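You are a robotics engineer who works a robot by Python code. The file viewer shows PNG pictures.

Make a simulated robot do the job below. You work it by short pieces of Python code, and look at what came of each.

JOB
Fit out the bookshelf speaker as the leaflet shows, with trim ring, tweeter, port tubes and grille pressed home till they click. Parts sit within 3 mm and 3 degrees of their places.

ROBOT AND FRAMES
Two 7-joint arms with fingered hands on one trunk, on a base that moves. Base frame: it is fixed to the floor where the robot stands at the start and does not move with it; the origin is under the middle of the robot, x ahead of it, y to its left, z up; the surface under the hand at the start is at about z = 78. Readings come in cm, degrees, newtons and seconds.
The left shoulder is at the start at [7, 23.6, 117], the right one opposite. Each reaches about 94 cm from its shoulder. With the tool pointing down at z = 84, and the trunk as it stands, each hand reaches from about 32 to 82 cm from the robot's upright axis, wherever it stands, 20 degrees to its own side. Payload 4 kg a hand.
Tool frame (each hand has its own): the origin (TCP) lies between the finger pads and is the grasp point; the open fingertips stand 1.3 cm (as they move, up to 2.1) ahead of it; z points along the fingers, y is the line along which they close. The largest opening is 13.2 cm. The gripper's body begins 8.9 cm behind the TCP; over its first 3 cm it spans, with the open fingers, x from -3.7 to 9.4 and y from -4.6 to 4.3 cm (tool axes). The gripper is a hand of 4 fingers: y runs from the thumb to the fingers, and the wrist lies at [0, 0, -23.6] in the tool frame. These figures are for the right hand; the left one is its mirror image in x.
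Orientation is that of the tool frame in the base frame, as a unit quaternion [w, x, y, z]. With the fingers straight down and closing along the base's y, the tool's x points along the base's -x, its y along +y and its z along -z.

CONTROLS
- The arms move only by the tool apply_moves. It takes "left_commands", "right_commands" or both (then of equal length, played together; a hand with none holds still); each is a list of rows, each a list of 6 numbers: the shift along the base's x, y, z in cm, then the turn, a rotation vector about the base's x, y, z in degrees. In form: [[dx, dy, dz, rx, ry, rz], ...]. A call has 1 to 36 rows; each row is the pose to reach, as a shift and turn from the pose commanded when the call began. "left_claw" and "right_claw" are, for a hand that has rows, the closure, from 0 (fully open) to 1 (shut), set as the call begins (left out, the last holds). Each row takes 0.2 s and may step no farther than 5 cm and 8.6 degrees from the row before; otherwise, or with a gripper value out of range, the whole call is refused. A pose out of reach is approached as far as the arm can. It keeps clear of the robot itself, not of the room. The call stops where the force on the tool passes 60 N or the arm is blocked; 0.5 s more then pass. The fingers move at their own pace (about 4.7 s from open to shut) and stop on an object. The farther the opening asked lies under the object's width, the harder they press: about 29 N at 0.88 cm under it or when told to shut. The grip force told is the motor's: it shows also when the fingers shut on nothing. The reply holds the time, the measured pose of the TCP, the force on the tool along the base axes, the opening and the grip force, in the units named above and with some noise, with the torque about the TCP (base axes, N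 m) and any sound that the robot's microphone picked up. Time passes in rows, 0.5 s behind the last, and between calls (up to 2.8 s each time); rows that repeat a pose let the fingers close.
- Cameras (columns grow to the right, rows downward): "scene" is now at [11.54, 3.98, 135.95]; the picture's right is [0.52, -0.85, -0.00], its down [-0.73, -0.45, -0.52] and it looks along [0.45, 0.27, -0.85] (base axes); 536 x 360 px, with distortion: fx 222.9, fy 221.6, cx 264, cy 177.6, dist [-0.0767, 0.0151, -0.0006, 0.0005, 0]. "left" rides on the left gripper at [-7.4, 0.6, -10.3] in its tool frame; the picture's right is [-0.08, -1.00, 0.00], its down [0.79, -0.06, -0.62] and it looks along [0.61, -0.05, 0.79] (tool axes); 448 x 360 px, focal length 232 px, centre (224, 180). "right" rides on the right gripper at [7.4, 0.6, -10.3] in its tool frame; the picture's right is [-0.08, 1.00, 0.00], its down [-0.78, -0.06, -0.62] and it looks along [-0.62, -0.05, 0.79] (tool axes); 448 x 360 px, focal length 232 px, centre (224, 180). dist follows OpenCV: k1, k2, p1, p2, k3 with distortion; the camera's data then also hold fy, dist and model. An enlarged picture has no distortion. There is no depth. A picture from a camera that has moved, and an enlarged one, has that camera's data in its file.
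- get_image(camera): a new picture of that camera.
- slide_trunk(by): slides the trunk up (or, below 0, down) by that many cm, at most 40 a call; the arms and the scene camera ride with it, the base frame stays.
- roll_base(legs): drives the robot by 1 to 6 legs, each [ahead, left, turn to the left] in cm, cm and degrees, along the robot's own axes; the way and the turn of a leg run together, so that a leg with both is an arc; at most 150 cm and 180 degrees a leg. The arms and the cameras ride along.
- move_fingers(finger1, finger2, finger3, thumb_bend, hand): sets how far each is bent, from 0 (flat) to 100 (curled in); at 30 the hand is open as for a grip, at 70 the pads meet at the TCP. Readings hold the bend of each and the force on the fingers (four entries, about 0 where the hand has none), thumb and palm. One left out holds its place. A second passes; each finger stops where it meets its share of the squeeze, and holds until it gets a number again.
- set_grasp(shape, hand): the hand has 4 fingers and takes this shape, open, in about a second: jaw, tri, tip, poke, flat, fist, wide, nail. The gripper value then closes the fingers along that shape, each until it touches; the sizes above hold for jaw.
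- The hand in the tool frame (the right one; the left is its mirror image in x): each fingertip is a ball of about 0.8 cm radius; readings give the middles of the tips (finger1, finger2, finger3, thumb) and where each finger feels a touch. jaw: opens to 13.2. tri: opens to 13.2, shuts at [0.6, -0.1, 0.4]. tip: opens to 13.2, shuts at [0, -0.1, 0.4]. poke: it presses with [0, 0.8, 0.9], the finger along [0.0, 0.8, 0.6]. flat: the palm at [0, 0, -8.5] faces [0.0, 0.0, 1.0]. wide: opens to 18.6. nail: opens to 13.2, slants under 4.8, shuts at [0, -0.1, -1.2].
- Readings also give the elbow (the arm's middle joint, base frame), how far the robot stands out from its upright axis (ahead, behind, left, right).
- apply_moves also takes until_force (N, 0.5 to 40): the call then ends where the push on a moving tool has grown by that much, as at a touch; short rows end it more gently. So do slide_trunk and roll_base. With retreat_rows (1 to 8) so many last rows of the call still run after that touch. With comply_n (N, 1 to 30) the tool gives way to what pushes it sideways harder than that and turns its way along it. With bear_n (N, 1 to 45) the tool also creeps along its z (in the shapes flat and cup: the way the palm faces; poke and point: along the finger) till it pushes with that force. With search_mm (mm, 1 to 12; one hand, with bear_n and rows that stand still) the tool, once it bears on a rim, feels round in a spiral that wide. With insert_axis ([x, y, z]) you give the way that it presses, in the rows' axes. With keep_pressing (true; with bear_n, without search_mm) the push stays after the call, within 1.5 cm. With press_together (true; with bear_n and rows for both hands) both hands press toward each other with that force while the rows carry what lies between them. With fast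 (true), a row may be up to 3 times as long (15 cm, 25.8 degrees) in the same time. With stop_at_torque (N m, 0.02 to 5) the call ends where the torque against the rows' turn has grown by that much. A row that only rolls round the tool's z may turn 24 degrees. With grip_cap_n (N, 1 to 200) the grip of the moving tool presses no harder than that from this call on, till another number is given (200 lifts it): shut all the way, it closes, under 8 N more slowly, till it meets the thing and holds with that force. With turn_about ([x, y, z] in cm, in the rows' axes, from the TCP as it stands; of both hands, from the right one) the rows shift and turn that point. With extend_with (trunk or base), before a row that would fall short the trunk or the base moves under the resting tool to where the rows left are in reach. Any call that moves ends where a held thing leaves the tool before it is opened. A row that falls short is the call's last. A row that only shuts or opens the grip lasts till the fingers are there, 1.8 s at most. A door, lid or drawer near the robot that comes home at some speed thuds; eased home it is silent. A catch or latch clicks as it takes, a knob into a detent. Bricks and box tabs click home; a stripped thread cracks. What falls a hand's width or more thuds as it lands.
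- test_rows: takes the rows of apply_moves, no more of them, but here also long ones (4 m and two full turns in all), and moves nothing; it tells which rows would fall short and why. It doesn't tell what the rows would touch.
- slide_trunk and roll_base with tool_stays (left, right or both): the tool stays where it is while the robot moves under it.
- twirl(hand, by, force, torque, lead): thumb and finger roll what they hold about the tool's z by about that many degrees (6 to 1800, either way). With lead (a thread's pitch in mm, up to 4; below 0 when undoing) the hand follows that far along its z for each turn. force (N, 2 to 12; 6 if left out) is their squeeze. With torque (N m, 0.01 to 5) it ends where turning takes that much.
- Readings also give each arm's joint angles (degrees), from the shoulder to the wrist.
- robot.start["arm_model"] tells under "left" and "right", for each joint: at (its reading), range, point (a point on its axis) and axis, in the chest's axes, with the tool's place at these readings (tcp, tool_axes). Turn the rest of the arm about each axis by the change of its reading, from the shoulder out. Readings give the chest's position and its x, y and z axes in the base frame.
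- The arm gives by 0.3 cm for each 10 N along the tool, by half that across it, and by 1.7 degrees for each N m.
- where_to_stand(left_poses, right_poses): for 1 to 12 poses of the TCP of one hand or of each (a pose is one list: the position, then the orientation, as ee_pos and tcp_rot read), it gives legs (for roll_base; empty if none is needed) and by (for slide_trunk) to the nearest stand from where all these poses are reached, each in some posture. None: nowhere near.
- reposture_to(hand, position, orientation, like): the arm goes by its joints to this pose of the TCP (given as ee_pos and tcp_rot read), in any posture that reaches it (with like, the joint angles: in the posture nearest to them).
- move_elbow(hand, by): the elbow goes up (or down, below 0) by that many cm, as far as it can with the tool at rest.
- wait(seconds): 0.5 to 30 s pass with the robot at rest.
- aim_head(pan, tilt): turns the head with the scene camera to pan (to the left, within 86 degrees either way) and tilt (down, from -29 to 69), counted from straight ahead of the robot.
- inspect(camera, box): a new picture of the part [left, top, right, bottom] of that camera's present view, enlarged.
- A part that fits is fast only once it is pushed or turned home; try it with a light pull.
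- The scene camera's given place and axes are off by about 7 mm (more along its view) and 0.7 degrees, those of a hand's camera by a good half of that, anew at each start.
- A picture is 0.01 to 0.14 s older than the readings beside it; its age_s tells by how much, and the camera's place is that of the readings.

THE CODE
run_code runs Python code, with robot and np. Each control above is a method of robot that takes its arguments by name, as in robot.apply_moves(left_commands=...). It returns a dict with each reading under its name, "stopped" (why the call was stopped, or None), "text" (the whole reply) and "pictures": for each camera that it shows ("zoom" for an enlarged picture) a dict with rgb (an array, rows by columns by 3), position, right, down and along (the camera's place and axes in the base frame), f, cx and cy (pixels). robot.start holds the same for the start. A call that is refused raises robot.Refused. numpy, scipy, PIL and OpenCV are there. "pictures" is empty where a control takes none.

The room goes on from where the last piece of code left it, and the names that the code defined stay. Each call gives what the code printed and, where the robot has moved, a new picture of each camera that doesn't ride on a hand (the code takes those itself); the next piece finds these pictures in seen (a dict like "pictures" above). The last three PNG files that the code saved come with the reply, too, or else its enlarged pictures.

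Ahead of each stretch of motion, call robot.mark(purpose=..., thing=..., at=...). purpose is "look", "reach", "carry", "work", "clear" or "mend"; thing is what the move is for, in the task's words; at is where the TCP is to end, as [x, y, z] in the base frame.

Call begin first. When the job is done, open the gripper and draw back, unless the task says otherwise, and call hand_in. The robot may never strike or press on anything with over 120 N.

Request:
begin()

```text
The code runs in /workdir/runs/start0.
time: 0.0
left_ee_pos: [36.15, 42.72, 119.3]
left_tcp_rot: [-0.001, -0.001, 1.0, -0.001]
left_ft_force: [0.3, -0.3, 1.3]
left_wrist_torque: [0.01, 0.01, 0.01]
left_gripper_width: 13.16
left_grip_force: 0.0
left_shape: jaw
left_bend: [30.0, 30.0, 30.0, 30.0]
left_finger forces: [0.1, 0.0, 0.1, 0.1, 0.0, 0.0]
left_fingertips: [[-2.29, 7.32, 0.6], [-0.03, 7.34, 0.54], [2.33, 7.48, 0.45], [-0.02, -7.59, 0.38]]
left_joint angles: [8.3, 146.6, 6.7, 108.3, -83.0, 58.2, -158.7]
left_elbow: [5.57, 42.48, 146.49]
right_ee_pos: [41.02, -1.39, 113.06]
right_tcp_rot: [-0.001, 0.0, 1.0, -0.001]
right_ft_force: [0.6, 0.5, 0.5]
right_wrist_torque: [0.01, -0.01, 0.01]
right_gripper_width: 13.21
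right_grip_force: 0.1
right_shape: jaw
right_bend: [30.0, 30.0, 30.0, 30.0]
right_finger forces: [0.0, 0.0, 0.1, 0.0, 0.0, 0.0]
right_fingertips: [[2.31, 7.37, 0.53], [-0.01, 7.46, 0.49], [-2.28, 7.36, 0.49], [0.03, -7.5, 0.44]]
right_joint angles: [137.5, 14.6, -96.8, 104.4, -83.7, 45.7, 89.6]
right_elbow: [30.39, -29.35, 141.86]
trunk travel left (down, up): [-65.0, 29.0]
robot x, y, heading: [-0.12, 0.19, -0.1]
stands out: [46.2, 28.8, 51.1, 34.9]
chest position: [0.29, 0.14, 117.03]
chest axes: [[1.0, 0.0, -0.0024], [0.0, 1.0, -0.0012], [0.0024, 0.0012, 1.0]]
head pan, tilt: [31.5, 58.2]
at 0 s; pictures: scene
```

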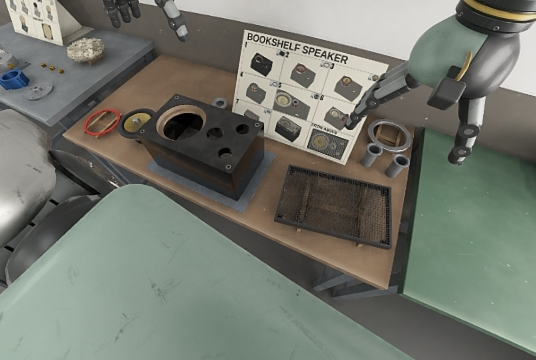

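```python
from PIL import Image
import json
print(robot.start.keys())
def save(p,name):
    Image.fromarray(np.asarray(p['rgb']).astype(np.uint8)).save(name)
def zoom(cam,box,name=None):
    r=robot.inspect(camera=cam,box=box)
    p=r['pictures']['zoom']
    if name: save(p,name)
    return p
z1=zoom('scene',[225,20,395,170],'leaf.png')
print({k:(v if k!='rgb' else v.shape) for k,v in z1.items()})
z2=zoom('scene',[70,80,280,220],'z2.png')
z3=zoom('scene',[265,105,425,260],'z3.png')
print(robot.start['arm_model'])
```

```text
dict_keys(['stopped', 'text', 'time', 'left_ee_pos', 'left_tcp_rot', 'left_ft_force', 'left_wrist_torque', 'left_gripper_width', 'left_grip_force', 'left_shape', 'left_bend', 'left_finger forces', 'left_fingertips', 'left_joint angles', 'left_elbow', 'right_ee_pos', 'right_tcp_rot', 'right_ft_force', 'right_wrist_torque', 'right_gripper_width', 'right_grip_force', 'right_shape', 'right_bend', 'right_finger forces', 'right_fingertips', 'right_joint angles', 'right_elbow', 'trunk travel left (down, up)', 'robot x, y, heading', 'stands out', 'chest position', 'chest axes', 'head pan, tilt', 'pictures', 'arm_model'])
{'position': array([ 11.54,   3.98, 135.95]), 'right': array([ 5.227e-01, -8.525e-01, -2.000e-04]), 'down': array([-0.7261, -0.4451, -0.5241]), 'along': array([ 0.4467,  0.2741, -0.8516]), 'f': 496.2, 'cx': 158.5, 'cy': 374.2, 'age_s': 0.048, 'rgb': (357, 536, 3)}
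{'left': {'at': [8.35, 146.65, 6.72, 108.32, -83.04, 58.17, -158.67], 'range': [[-66.0, 170.0], [-23.0, 147.0], [-147.0, 147.0], [2.0, 144.0], [-84.0, 84.0], [-115.0, 115.0], [-172.0, 172.0]], 'point': [[6.72, 16.08, 0.06], [6.72, 23.41, 0.07], [5.44, 29.13, 8.69], [5.49, 42.16, 29.45], [33.04, 36.26, 30.43], [35.49, 42.48, 26.3], [35.51, 42.48, 20.8]], 'axis': [[0.0, -1.0, -0.0012], [0.9891, -0.0002, 0.1475], [0.1232, -0.5488, -0.8269], [0.1963, 0.8302, -0.5217], [-0.1888, -0.4901, -0.8509], [-0.9313, 0.3642, -0.0031], [-0.0039, -0.0013, 1.0]], 'slides': [False, False, False, False, False, False, False], 'tcp': [35.58, 42.51, 2.67], 'tool_axes': [[-1.0, 0.0006, -0.0039], [0.0006, 1.0, 0.0013], [0.0039, 0.0013, -1.0]]}, 'right': {'at': [137.48, 14.6, -96.85, 104.41, -83.66, 45.71, 89.59], 'range': [[-66.0, 170.0], [-23.0, 147.0], [-147.0, 147.0], [2.0, 144.0], [-84.0, 84.0], [-115.0, 115.0], [-172.0, 172.0]], 'point': [[6.72, -16.37, 0.02], [6.72, -23.69, 0.01], [13.52, -26.33, 7.46], [30.18, -29.47, 25.17], [34.79, -1.65, 25.31], [40.42, -1.68, 19.85], [40.44, -1.68, 14.35]], 'axis': [[0.0, -1.0, -0.0012], [0.7387, 0.0008, -0.674], [0.6523, -0.253, 0.7145], [-0.7132, 0.1145, 0.6916], [0.6957, -0.006, 0.7183], [0.0071, 1.0, 0.0015], [0.0037, 0.0014, -1.0]], 'slides': [False, False, False, False, False, False, False], 'tcp': [40.51, -1.65, -3.79], 'tool_axes': [[-1.0, -0.0001, -0.0037], [-0.0001, 1.0, 0.0014], [0.0037, 0.0014, -1.0]]}}
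at 0 s; pictures: leaf.png, z2.png, z3.png
```

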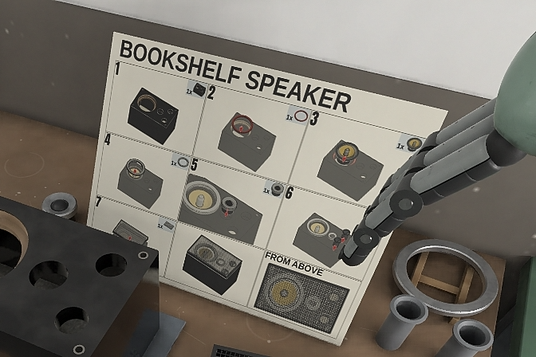

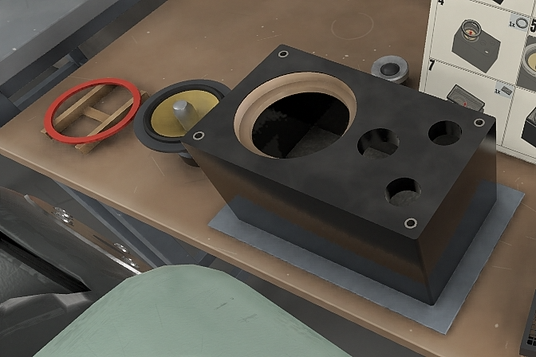

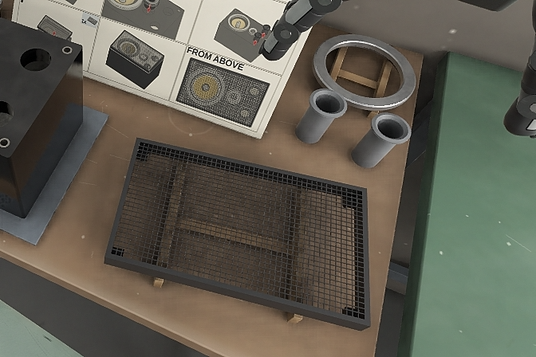

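```python
def up(p,name,k=2):
    im=Image.fromarray(np.asarray(p['rgb']).astype(np.uint8)); im=im.resize((im.width*k,im.height*k),Image.LANCZOS); im.save(name)
up(zoom('scene',[236,42,326,102]),'a.png')
up(zoom('scene',[290,55,380,115]),'b.png')
up(zoom('scene',[232,75,322,135]),'c.png')
```

```text
at 0 s; pictures: a.png, b.png, c.png
```

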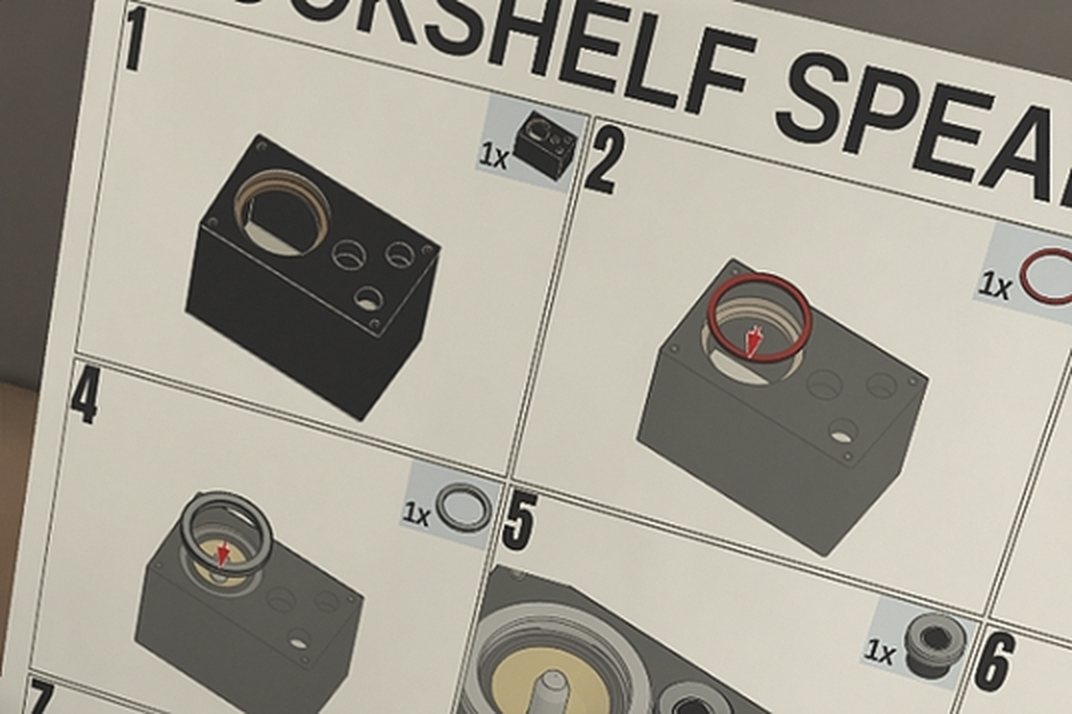

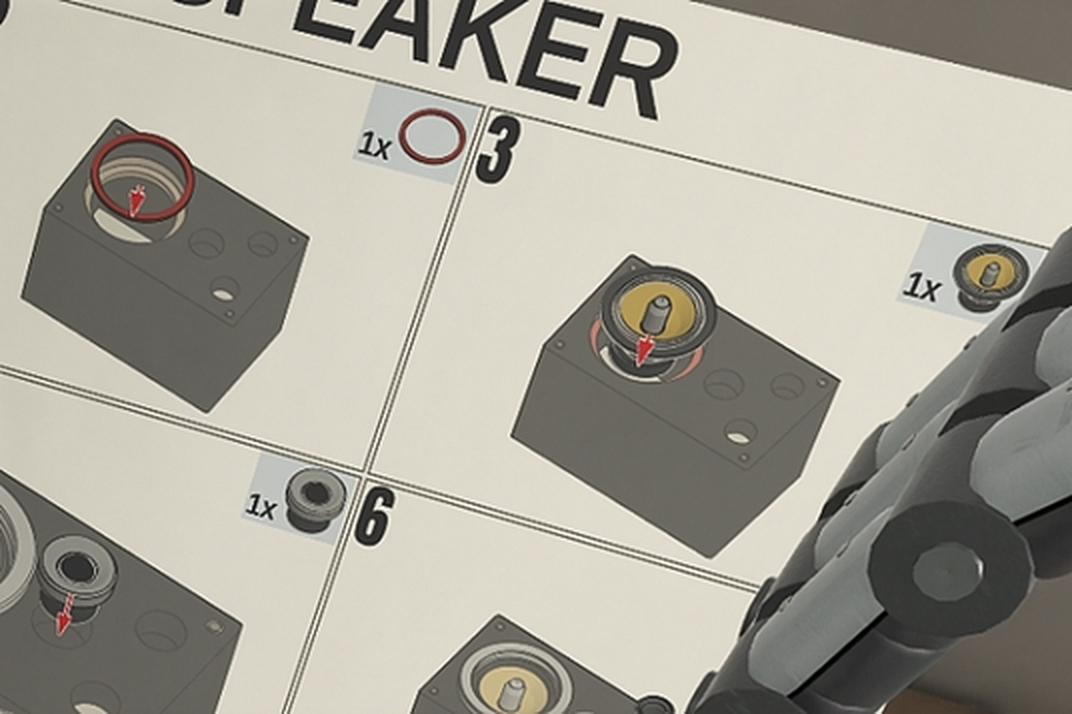

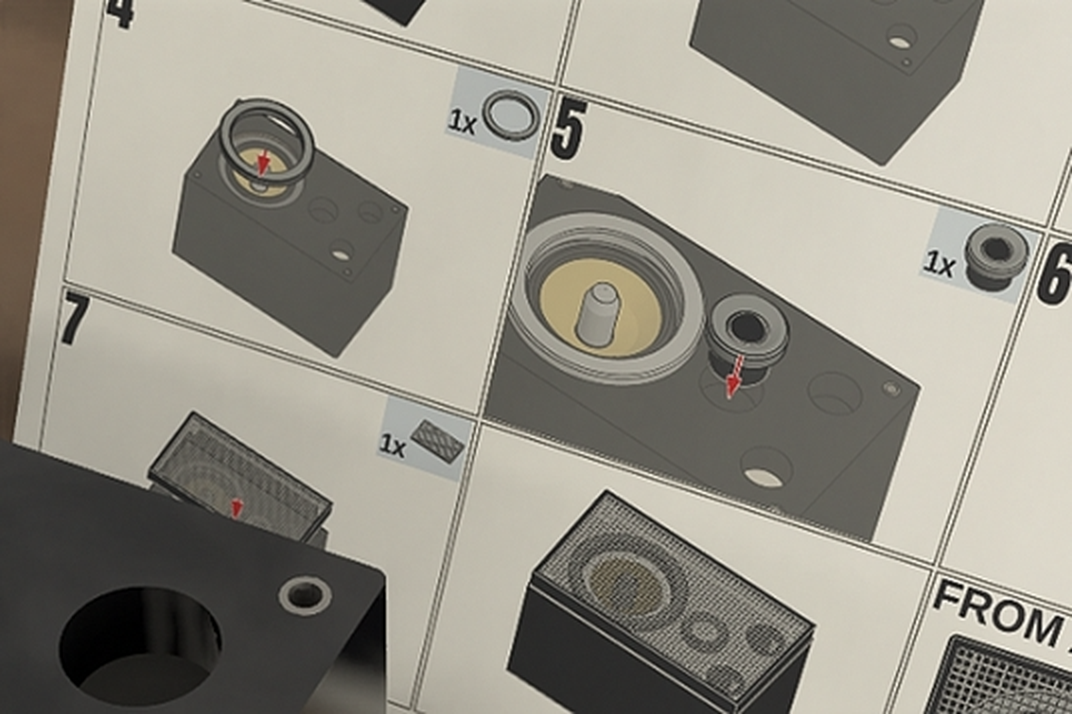

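```python
up(zoom('scene',[272,100,368,164]),'a.png')
for h in ['left','right']:
    p=robot.get_image(camera=h)['pictures'][h]; up(p,h+'.png'); print({k:(v if k!='rgb' else v.shape) for k,v in p.items()})
    globals()['h0'+h]=p
```

```text
{'position': array([ 43.45,  43.36, 129.79]), 'right': array([ 0.0771, -0.997 ,  0.0028]), 'down': array([-0.7847, -0.0589,  0.6171]), 'along': array([-0.6151, -0.0497, -0.7869]), 'f': 231.9, 'cx': 224.0, 'cy': 180.0, 'age_s': 0.018, 'rgb': (360, 448, 3)}
{'position': array([ 33.62,  -0.66, 123.17]), 'right': array([ 7.70e-02,  9.97e-01, -9.00e-04]), 'down': array([ 0.7863, -0.0602,  0.6149]), 'along': array([ 0.613 , -0.0481, -0.7886]), 'f': 231.9, 'cx': 224.0, 'cy': 180.0, 'age_s': 0.038, 'rgb': (360, 448, 3)}
at 0 s; pictures: a.png, left.png, right.png
```

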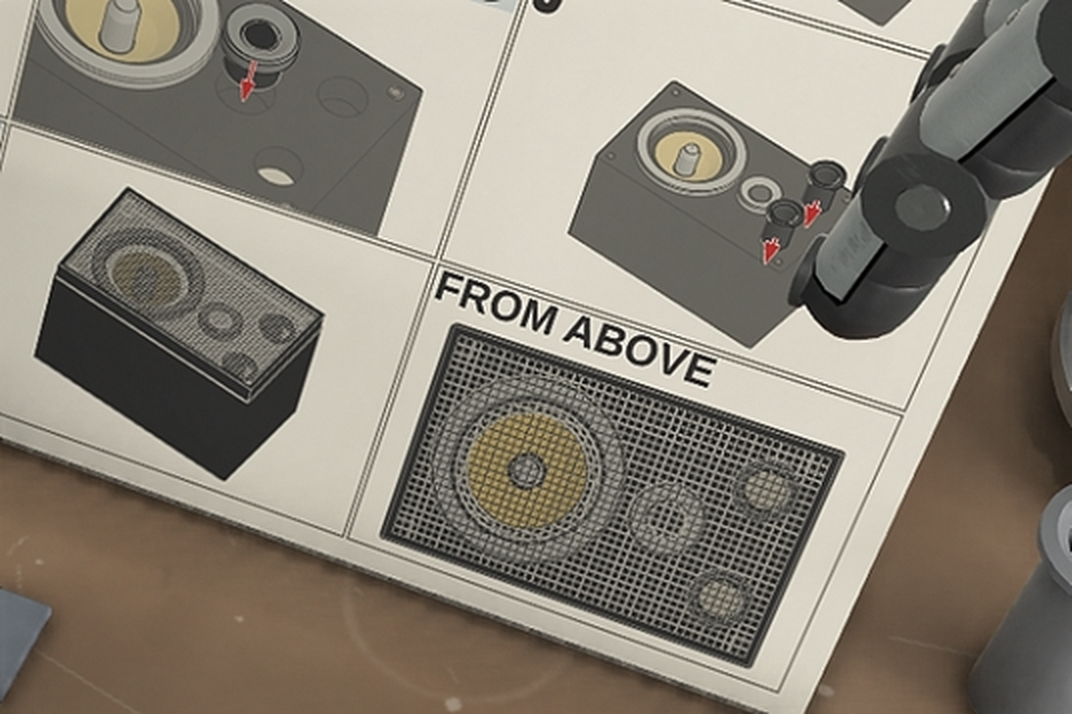

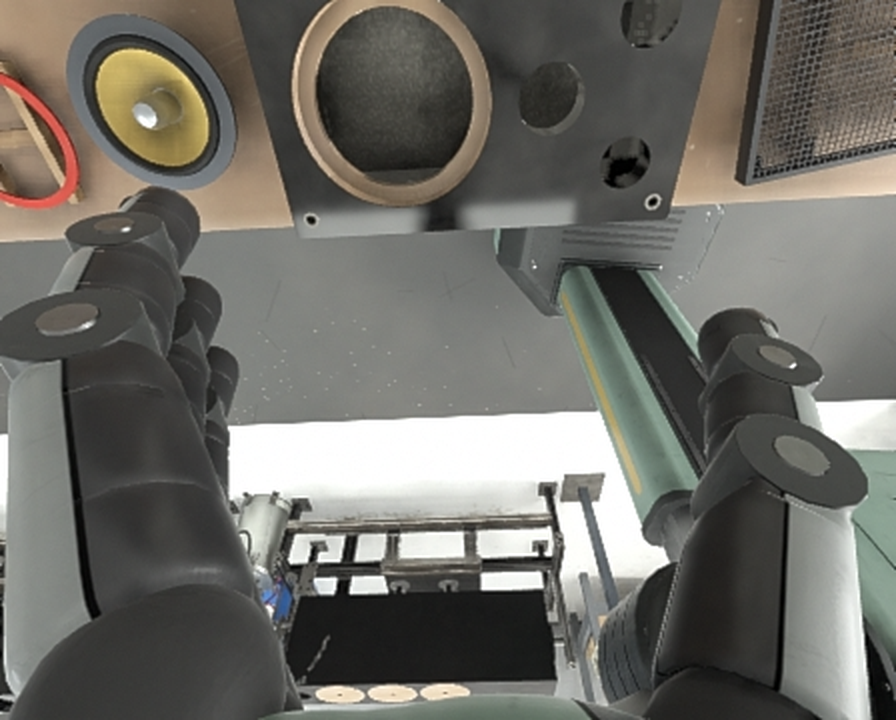

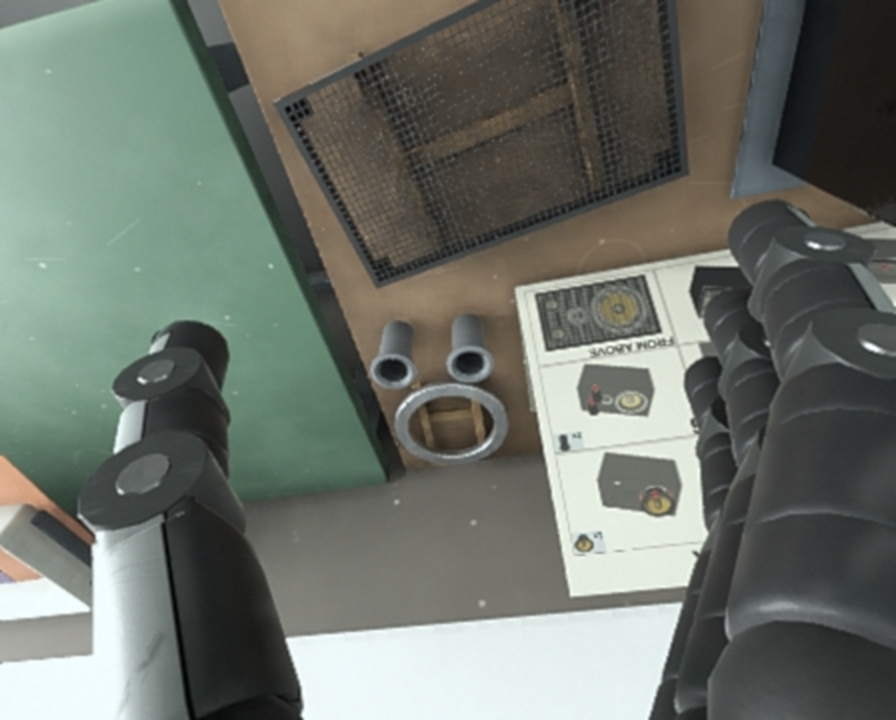

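```python
import cv2
from scipy.spatial.transform import Rotation as Rot
from scipy.optimize import least_squares
def ray(p,u,v):
    d=np.array(p['along'])+np.array(p['right'])*(u-p['cx'])/p['f']+np.array(p['down'])*(v-p['cy'])/p.get('fy',p['f'])
    return np.array(p['position'],float),d/np.linalg.norm(d)
def onz(p,u,v,z):
    o,d=ray(p,u,v); return o+d*(z-o[2])/d[2]
def proj(p,P):
    Q=np.asarray(P,float)-np.array(p['position'])
    a=Q@np.array(p['along'])
    return np.stack([p['cx']+p['f']*(Q@np.array(p['right']))/a,p['cy']+p.get('fy',p['f'])*(Q@np.array(p['down']))/a],-1)
def tri(*obs):
    A=np.zeros((3,3));b=np.zeros(3);R=[]
    for p,u,v in obs:
        o,d=ray(p,u,v);M=np.eye(3)-np.outer(d,d);A+=M;b+=M@o;R.append((o,M))
    X=np.linalg.solve(A,b)
    return X,[round(float(np.linalg.norm(M@(X-o))),2) for o,M in R]
np.set_printoptions(precision=2,suppress=True)
S={}
S['cab']=zoom('scene',[130,90,274,186]); up(S['cab'],'a.png')
S['gw']=zoom('scene',[75,92,165,152]); up(S['gw'],'b.png')
S['Lcab']=zoom('left',[110,0,370,130]); up(S['Lcab'],'c.png')
for k in S: print(k,{a:(v if a!='rgb' else v.shape) for a,v in S[k].items()})
```

```text
cab {'position': array([ 11.54,   3.98, 135.95]), 'right': array([ 0.52, -0.85, -0.  ]), 'down': array([-0.73, -0.45, -0.52]), 'along': array([ 0.45,  0.27, -0.85]), 'f': 794.3, 'cx': 498.3, 'cy': 326.1, 'age_s': 0.048, 'rgb': (357, 536, 3)}
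gw {'position': array([ 11.54,   3.98, 135.95]), 'right': array([ 0.52, -0.85, -0.  ]), 'down': array([-0.73, -0.45, -0.52]), 'along': array([ 0.45,  0.27, -0.85]), 'f': 1184.9, 'cx': 1070.9, 'cy': 491.5, 'age_s': 0.048, 'rgb': (357, 536, 3)}
Lcab {'position': array([ 43.45,  43.36, 129.79]), 'right': array([ 0.08, -1.  ,  0.  ]), 'down': array([-0.78, -0.06,  0.62]), 'along': array([-0.62, -0.05, -0.79]), 'f': 399.6, 'cx': 196.4, 'cy': 310.2, 'age_s': 0.018, 'rgb': (360, 448, 3)}
at 0 s; pictures: a.png, b.png, c.png
```

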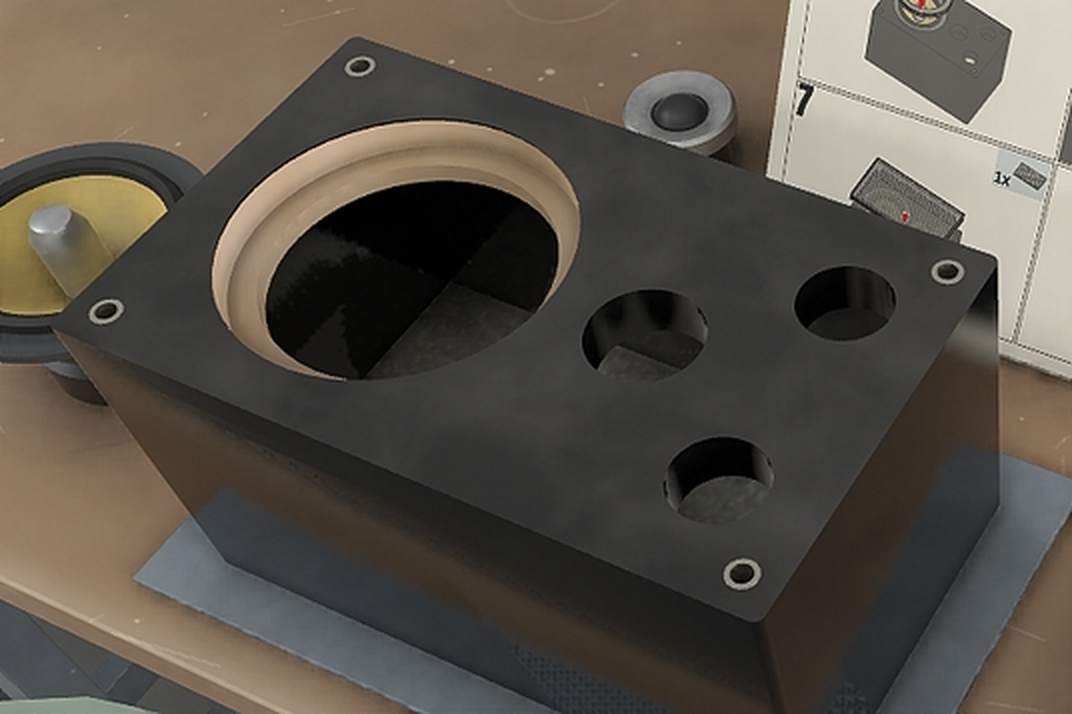

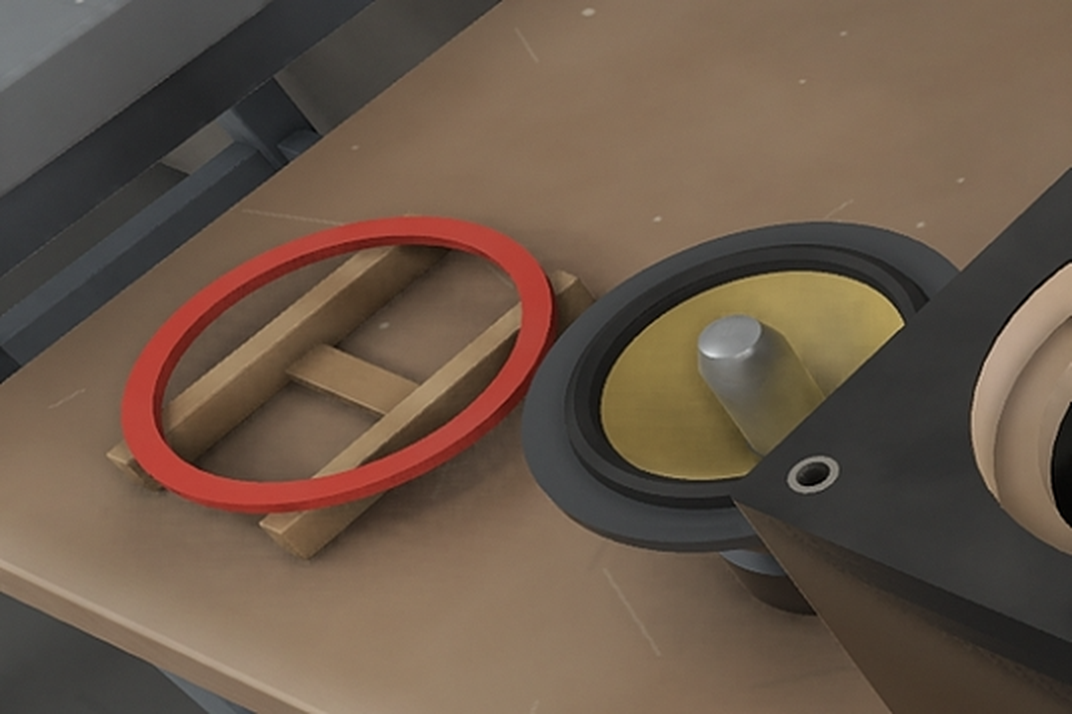

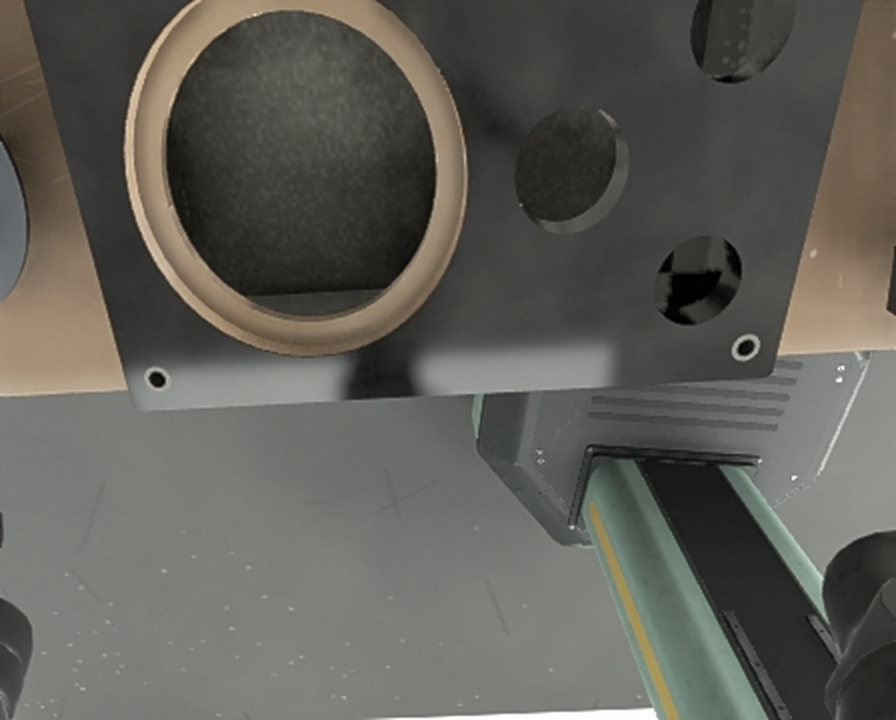

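```python
c=S['cab'];l=S['Lcab']
def H(p,u,v,k=2): return (p,(u+.5)/k-.5,(v+.5)/k-.5)
print('near-left socket',tri(H(c,106,311),H(l,157,379)))
print('near-right socket',tri(H(c,742,574),H(l,745,347)))
print('tw hole',tri(H(c,645,336),H(l,571,170)))
print('port near',tri(H(c,718,480),H(l,698,280)))
print('port far',tri(H(c,845,303),H(l,743,24)))
S['Lgw']=zoom('left',[0,0,137,110]); up(S['Lgw'],'a.png')
S['tr']=zoom('scene',[340,112,445,182]); up(S['tr'],'b.png')
S['Rtr']=zoom('right',[165,150,275,238]); up(S['Rtr'],'c.png')
```

```text
near-left socket (array([29.01, 52.77, 93.83]), [0.4, 0.4])
near-right socket (array([32.07, 26.28, 93.43]), [0.01, 0.01])
tw hole (array([38.58, 35.59, 93.28]), [0.16, 0.16])
port near (array([34.76, 29.3 , 93.38]), [0.03, 0.03])
port far (array([43.68, 30.33, 93.28]), [0.12, 0.12])
at 0 s; pictures: a.png, b.png, c.png
```

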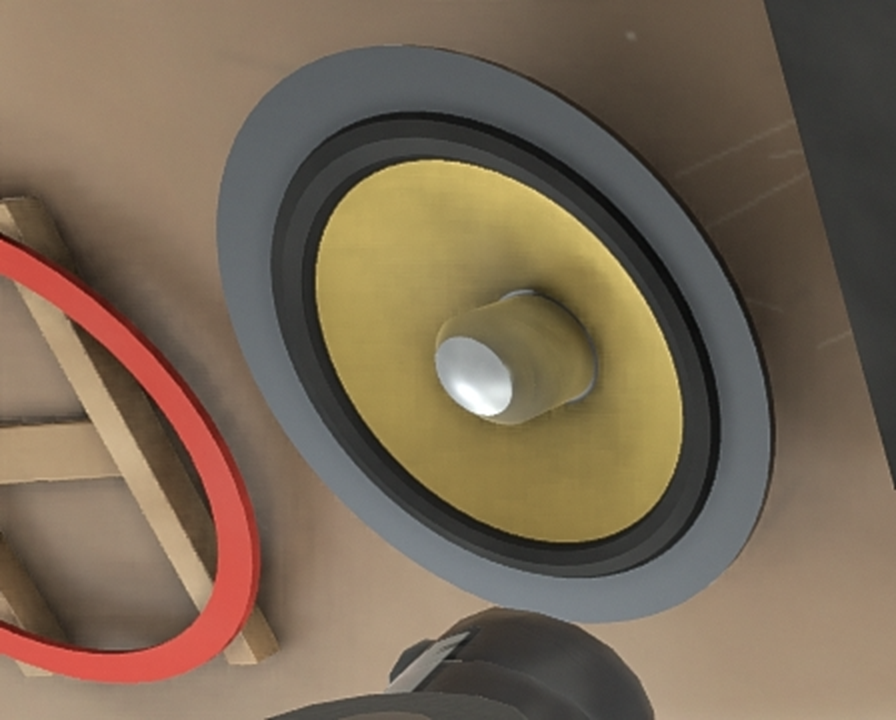

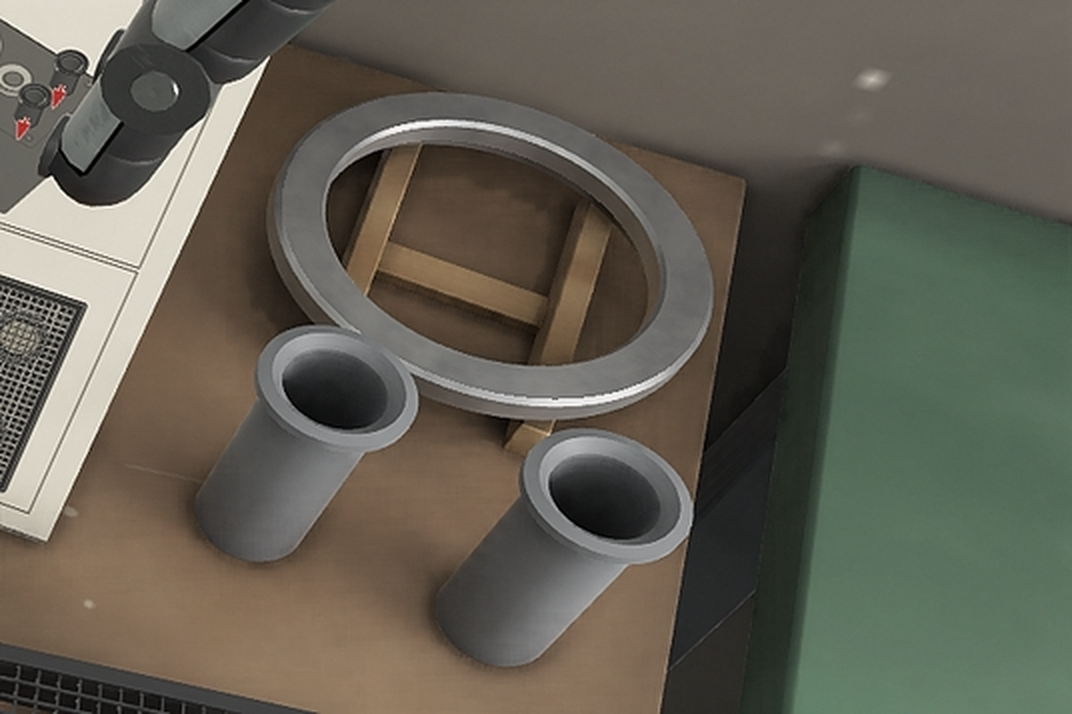

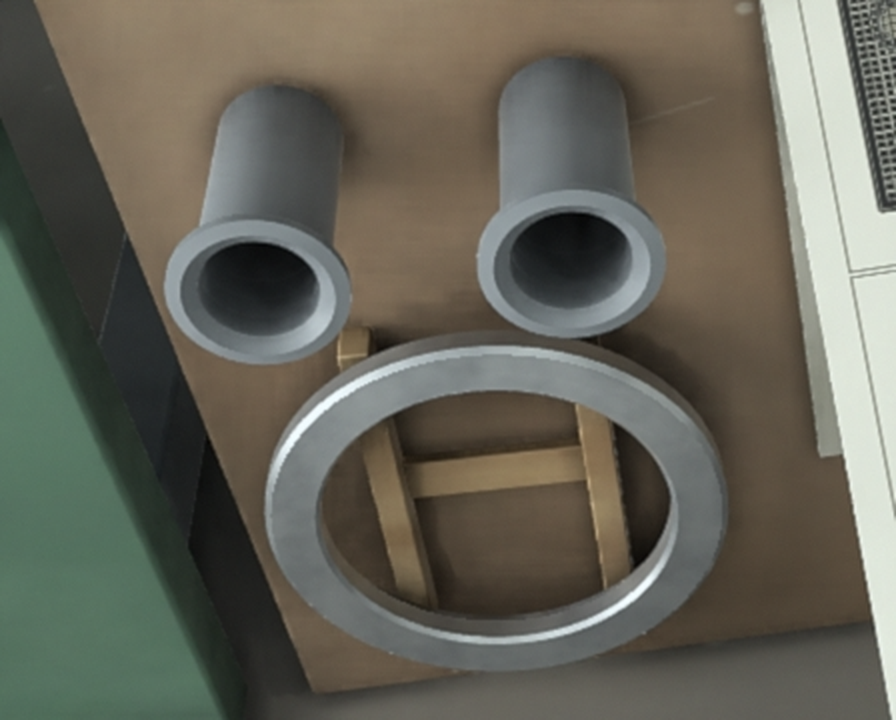

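```python
def circ(pts):
    pts=np.array(pts)[:,:2];A=np.c_[2*pts,np.ones(len(pts))];b=(pts**2).sum(1)
    s=np.linalg.lstsq(A,b,rcond=None)[0];r=np.sqrt(s[2]+s[0]**2+s[1]**2)
    return np.array([s[0],s[1],2*r,np.std(np.linalg.norm(pts-s[:2],axis=1))])
def cz(p,uv,z,k=2): return circ([onz(*H(p,u,v,k),z) for u,v in uv])
def c2(obs,zs):
    for z in zs: print(z,[cz(p,uv,z) for p,uv in obs])
print('woofer flange')
c2([(S['gw'],[(523,420),(560,335),(640,272),(730,235),(820,222),(900,236),(950,265),(545,480),(610,525),(690,540)]),
    (S['Lgw'],[(217,220),(245,120),(310,62),(400,44),(520,78),(640,170),(735,300),(771,440),(745,545),(680,605),(600,623),(450,587),(330,490),(250,360)])],[82,83,84,85])
print('plug top',tri(H(S['gw'],730,338),H(S['Lgw'],474,376)))
print('gasket outer')
c2([(S['gw'],[(122,405),(150,340),(230,272),(330,228),(420,216),(500,235),(552,300),(525,370),(450,430),(350,472),(250,484+18),(160,470)]),
    (S['Lgw'],[(5,237),(80,283),(160,363),(225,470),(252,560),(235,630),(190,668),(130,681),(60,672)])],[79,80,81])
print('stand',tri(H(S['gw'],274,535),H(S['Lgw'],257,664)))
print('cab hole')
c2([(c,[(211,275),(235,205),(300,152),(370,125),(440,119),(520,138),(570,180),(580,225),(555,295),(490,350),(420,374),(340,380),(270,362),(225,325)]),
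    (l,[(124,150),(137,70),(175,10),(390,8),(445,80),(467,180),(445,270),(390,332),(310,356),(230,335),(170,280),(135,215)])],[93,93.4,94])
print('port L');c2([(S['tr'],[(257,370),(275,337),(320,325),(380,342),(418,395),(400,435),(355,448),(290,425)]),(S['Rtr'],[(477,260),(500,213),(570,189),(640,210),(666,260),(640,315),(570,338),(505,315)])],[83,84,85,86])
print('port R');c2([(S['tr'],[(523,475),(545,440),(590,429),(655,452),(693,505),(675,548),(630,562),(560,535)]),(S['Rtr'],[(165,290),(190,240),(255,219),(325,243),(351,295),(325,345),(265,364),(195,343)])],[83,84,85,86])
print('trim inner top');c2([(S['tr'],[(323,200),(350,145),(440,119),(550,143),(635,205),(666,280),(635,345),(540,367),(430,340),(350,275)]),(S['Rtr'],[(316,510),(360,433),(500,390),(620,418),(679,510),(630,605),(500,644),(370,605)])],[79,80,81,82])
print('table corner',tri(H(S['tr'],745,179),H(S['Rtr'],312,692)), tri(H(S['tr'],71,511),H(S['Rtr'],743,8)))
S['gr']=zoom('scene',[265,160,403,252]); up(S['gr'],'a.png')
S['Rgr']=zoom('right',[130,0,350,177]); up(S['Rgr'],'b.png')
S['Lgr']=zoom('left',[330,0,448,100]); up(S['Lgr'],'c.png')
```

```text
woofer flange
82 [array([36.25, 70.83, 13.92,  0.06]), array([33.04, 69.58, 14.39,  0.06])]
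83 [array([35.79, 69.59, 13.66,  0.06]), array([33.25, 69.03, 14.09,  0.06])]
84 [array([35.33, 68.35, 13.4 ,  0.05]), array([33.47, 68.48, 13.78,  0.06])]
85 [array([34.88, 67.11, 13.14,  0.05]), array([33.69, 67.93, 13.48,  0.06])]
plug top (array([34.28, 67.1 , 87.02]), [0.61, 0.61])
gasket outer
79 [array([31.02, 87.42, 13.19,  0.18]), array([28.51, 87.56, 13.86,  0.06])]
80 [array([30.68, 85.96, 12.96,  0.18]), array([28.8 , 86.69, 13.59,  0.06])]
81 [array([30.33, 84.49, 12.73,  0.18]), array([29.1 , 85.82, 13.31,  0.06])]
stand (array([23.87, 80.07, 81.04]), [0.61, 0.61])
cab hole
93 [array([37.76, 46.62, 13.79,  0.04]), array([36.96, 46.7 , 13.94,  0.04])]
93.4 [array([37.52, 46.22, 13.66,  0.04]), array([37.03, 46.67, 13.79,  0.04])]
94 [array([37.15, 45.63, 13.46,  0.04]), array([37.14, 46.61, 13.56,  0.04])]
port L
83 [array([66.14, -2.62,  5.07,  0.03]), array([65.68, -0.7 ,  5.17,  0.04])]
84 [array([65.11, -2.5 ,  4.98,  0.03]), array([64.88, -0.7 ,  5.04,  0.04])]
85 [array([64.08, -2.38,  4.88,  0.03]), array([64.08, -0.7 ,  4.91,  0.03])]
86 [array([63.05, -2.25,  4.78,  0.03]), array([63.28, -0.7 ,  4.78,  0.03])]
port R
83 [array([ 66.25, -11.13,   5.08,   0.04]), array([66.02, -9.35,  5.14,  0.03])]
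84 [array([ 65.22, -10.84,   4.99,   0.04]), array([65.22, -9.13,  5.01,  0.03])]
85 [array([ 64.19, -10.56,   4.89,   0.04]), array([64.41, -8.91,  4.89,  0.03])]
86 [array([ 63.15, -10.27,   4.79,   0.04]), array([63.6 , -8.7 ,  4.76,  0.03])]
trim inner top
79 [array([79.99, -5.91, 12.08,  0.06]), array([79.73, -3.67, 12.18,  0.05])]
80 [array([78.79, -5.73, 11.86,  0.06]), array([78.68, -3.6 , 11.91,  0.05])]
81 [array([77.59, -5.56, 11.65,  0.06]), array([77.64, -3.53, 11.63,  0.05])]
82 [array([76.39, -5.39, 11.44,  0.06]), array([76.6 , -3.46, 11.36,  0.05])]
table corner (array([69.79, -8.33, 93.12]), [0.84, 0.84]) (array([58.08,  3.44, 82.09]), [0.62, 0.62])
at 0 s; pictures: a.png, b.png, c.png
```

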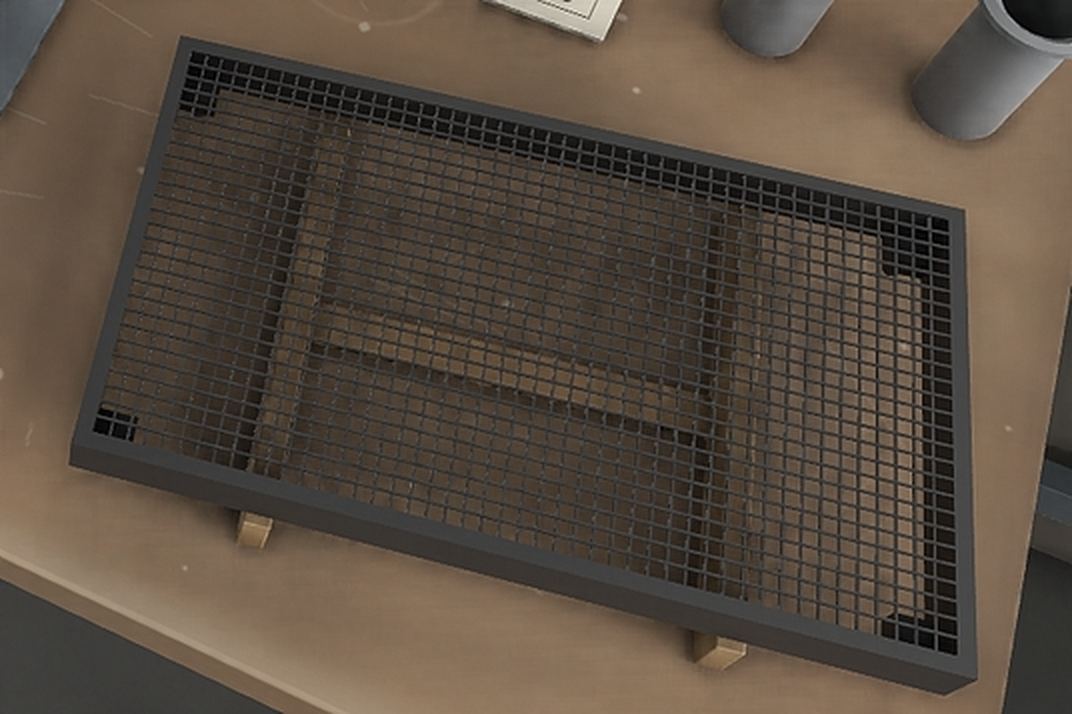

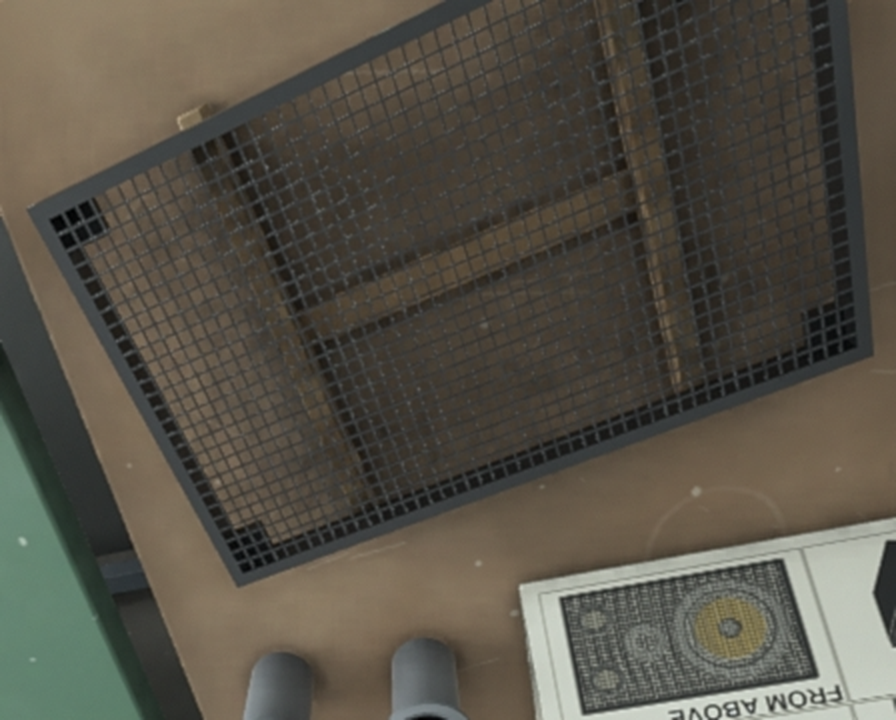

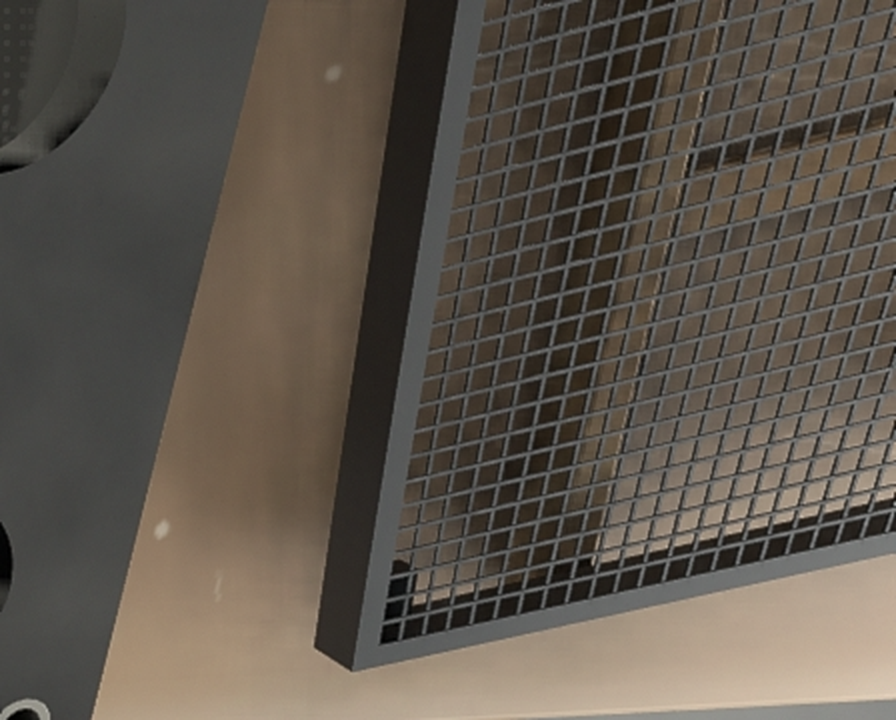

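```python
OBS=[]   # (pic key, cam, name,u,v) in 2x pixels
CIR=[]   # (pic key, cam, name, pts)
CAM={'cab':'scene','gw':'scene','tr':'scene','gr':'scene','Lcab':'left','Lgw':'left','Lgr':'left','Rtr':'right','Rgr':'right'}
def ob(k,**kw):
    for n,(u,v) in kw.items(): OBS.append((k,n,(u+.5)/2-.5,(v+.5)/2-.5))
def ci(k,n,pts): CIR.append((k,n,(np.array(pts,float)+.5)/2-.5))
ob('gr',tA=(364,28),tB=(636,90),tC=(623,17),tD=(1009,428),tE=(506,302),tF=(0,373),tG=(29,433),tI=(139,169),gFL=(181,36),gFR=(965,210),gNR=(977,678),gNL=(72,439),xNLb=(69,464),xleaf=(599,40))
ob('Rgr',tA=(696,491),tB=(478,563),tC=(514,613),tD=(129,465),tE=(484,325),gFL=(873,354),gFR=(239,587),gNR=(28,211),xleaf=(520,585))
ob('Lgr',tF=(162,529),tG=(218,586),tI=(333,73),gNL=(353,671),xNLb=(315,647))
ob('tr',tC=(71,511),tB=(89,604),tK=(745,179)); ob('Rtr',tC=(743,8),tK=(312,692))
ob('cab',cNL=(106,311),cNR=(742,574),cFL=(360,66),cFR=(947,272)); ob('Lcab',cNL=(157,379),cNR=(745,347))
ob('gw',xplug=(730,338),tL=(657,219),cNL=(813,474)); ob('Lgw',xplug=(474,376))
ci('gw','xwf',[(523,420),(560,335),(640,272),(730,235),(820,222),(900,236),(950,265),(545,480),(610,525),(690,540)])
ci('Lgw','xwf',[(217,220),(245,120),(310,62),(400,44),(520,78),(640,170),(735,300),(771,440),(745,545),(680,605),(600,623),(450,587),(330,490),(250,360)])
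ci('cab','cW',[(211,275),(235,205),(300,152),(370,125),(440,119),(520,138),(570,180),(580,225),(555,295),(490,350),(420,374),(340,380),(270,362),(225,325)])
ci('Lcab','cW',[(124,150),(137,70),(175,10),(390,8),(445,80),(467,180),(445,270),(390,332),(310,356),(230,335),(170,280),(135,215)])
ci('tr','pL',[(257,370),(275,337),(320,325),(380,342),(418,395),(400,435),(355,448),(290,425)]);ci('Rtr','pL',[(477,260),(500,213),(570,189),(640,210),(666,260),(640,315),(570,338),(505,315)])
ci('tr','pR',[(523,475),(545,440),(590,429),(655,452),(693,505),(675,548),(630,562),(560,535)]);ci('Rtr','pR',[(165,290),(190,240),(255,219),(325,243),(351,295),(325,345),(265,364),(195,343)])
ERR={c_:np.zeros(6) for c_ in ['scene','left','right']}
def fixp(p,e):
    R=np.c_[p['right'],p['down'],p['along']]
    U,_,V=np.linalg.svd(R);R=U@V
    R2=R@Rot.from_rotvec(np.radians(e[3:])).as_matrix()
    q=dict(p);q['position']=np.array(p['position'])+R@e[:3];q['right'],q['down'],q['along']=R2.T
    return q
def P(k): return fixp(S[k],ERR[CAM[k]])
Z0={'t':78,'c':93.6,'g':82,'p':85}
SOL={}
def bundle(verbose=True):
    global SOL
    names=sorted({o[1] for o in OBS}); cn=sorted({o[1] for o in CIR})
    cams=list(ERR); x0=list(np.concatenate([ERR[c_] for c_ in cams])); idx={}
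    for z in Z0: idx['z'+z]=len(x0); x0.append(Z0[z])
    for n in names:
        oo=[o for o in OBS if o[1]==n]
        X=onz(P(oo[0][0]),oo[0][2],oo[0][3],Z0[n[0]])[:2] if n[0] in Z0 else tri(*[(P(o[0]),o[2],o[3]) for o in oo])[0]
        idx[n]=len(x0); x0+=list(X)
    for n in cn:
        o=[o for o in CIR if o[1]==n][0]; z=Z0.get(n[0],SOL.get(n,[0,0,84])[2])
        q=circ([onz(P(o[0]),u,v,z) for u,v in o[2]])
        idx[n]=len(x0); x0+=[q[0],q[1],q[2]]+([] if n[0] in Z0 else [z])
    grp={}
    for k in sorted({o[0] for o in OBS}|{o[0] for o in CIR}):
        g=(CAM[k],)+tuple(np.round(S[k]['position'],0))
        for g2 in set(grp.values()):
            if g2[0]==g[0] and np.abs(np.array(g2[1:])-S[k]['position']).max()<0.7: g=g2
        grp[k]=g
        if g not in idx: idx[g]=len(x0); x0+=[0]*6
    def get(x,n):
        i=idx[n]
        if n in cn: return np.array([x[i],x[i+1],x[idx['z'+n[0]]] if n[0] in Z0 else x[i+3],x[i+2]])
        return np.array([x[i],x[i+1],x[idx['z'+n[0]]] if n[0] in Z0 else x[i+2]])
    def res(x,det=False):
        r=[];pp={k:fixp(S[k],x[6*cams.index(CAM[k]):][:6]+x[idx[g]:idx[g]+6]) for k,g in grp.items()}
        for k,n,u,v in OBS:
            e=(proj(pp[k],get(x,n))-[u,v]); r+=list(e/0.6)
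            if det and np.abs(e).max()>1.2: print('  res',k,n,e)
        for k,n,pts in CIR:
            C=get(x,n);p=pp[k]
            X=np.array([onz(p,u,v,C[2]) for u,v in pts]);d=X[:,:2]-C[:2]
            Y=np.c_[C[:2]+d/np.linalg.norm(d,axis=1)[:,None]*C[3]/2,X[:,2]]
            e=(np.linalg.norm(d,axis=1)-C[3]/2)*p['f']/np.linalg.norm(X-p['position'],axis=1)
            r+=list(e/0.8/max(1,np.sqrt(len(e)/16)))
            if det and e.std()>1: print('  cres',k,n,e.std())
        for i,c_ in enumerate(cams):
            s=1 if c_=='scene' else .6
            r+=list(x[6*i:6*i+6]/(s*np.array([.5,.5,.7,.6,.6,.6])))
        for g in set(grp.values()): r+=list(x[idx[g]:idx[g]+6]/np.array([.05,.05,.05,.1,.1,.1]))
        r.append((x[idx['zt']]-78)/0.5)
        for n,(v,s) in ZP.items(): r.append((x[idx[n]]-v)/s)
        return np.array(r)
    s=least_squares(res,np.array(x0,float),loss='soft_l1',f_scale=2); x=s.x; res(x,True)
    for i,c_ in enumerate(cams): ERR[c_]=x[6*i:6*i+6].copy()
    for z in Z0: Z0[z]=x[idx['z'+z]]
    SOL={n:get(x,n) for n in names+cn}
    if verbose:
        print('cost',s.cost,ERR,Z0)
        for n in SOL:
            if n[0]!='t': print(n,SOL[n])
ZP={}
bundle()
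D=lambda a,b: np.linalg.norm(SOL[a][:2]-SOL[b][:2])
print('grille',D('gFL','gFR'),D('gNL','gNR'),D('gFL','gNL'),D('gFR','gNR'),'sockets',D('cNL','cNR'),D('cFL','cFR'),D('cNL','cFL'),D('cNR','cFR'))
S['hole']=zoom('scene',[150,100,222,148]); up(S['hole'],'a.png')
S['gask']=zoom('scene',[76,102,136,142]); up(S['gask'],'b.png')
S['under']=zoom('scene',[270,220,480,360]); up(S['under'],'c.png')
for k in ['hole','gask','under']: CAM[k]='scene'
```

```text
cost 40.89640121177382 {'scene': array([ 0.06, -0.56, -0.09, -0.33, -0.65, -0.88]), 'left': array([-0.32, -0.1 ,  0.66, -0.08,  0.03,  0.5 ]), 'right': array([-0.4 , -0.02,  0.05, -0.16, -0.06,  0.16])} {'t': np.float64(78.62861913594851), 'c': np.float64(93.65328617884646), 'g': np.float64(83.0165712860235), 'p': np.float64(85.66436194527247)}
cFL [43.26 54.98 93.65]
cFR [46.52 28.58 93.65]
cNL [28.54 53.16 93.65]
cNR [31.78 26.77 93.65]
gFL [46.87 18.05 83.02]
gFR [55.53 -9.85 83.02]
gNL [30.43 13.05 83.02]
gNR [ 38.97 -14.93  83.02]
xNLb [30.39 13.   80.82]
xleaf [59.01  4.24 78.63]
xplug [33.67 67.59 86.59]
cW [36.79 46.71 93.65 13.53]
pL [63.68 -1.19 85.66  4.83]
pR [63.97 -9.27 85.66  4.81]
xwf [33.67 67.49 85.24 13.14]
grille 29.21180680776177 29.256783324524367 17.178475360212985 17.315716539572552 sockets 26.587731371595428 26.600532435156655 14.831837911594437 14.857087768447455
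at 0 s; pictures: a.png, b.png, c.png
```

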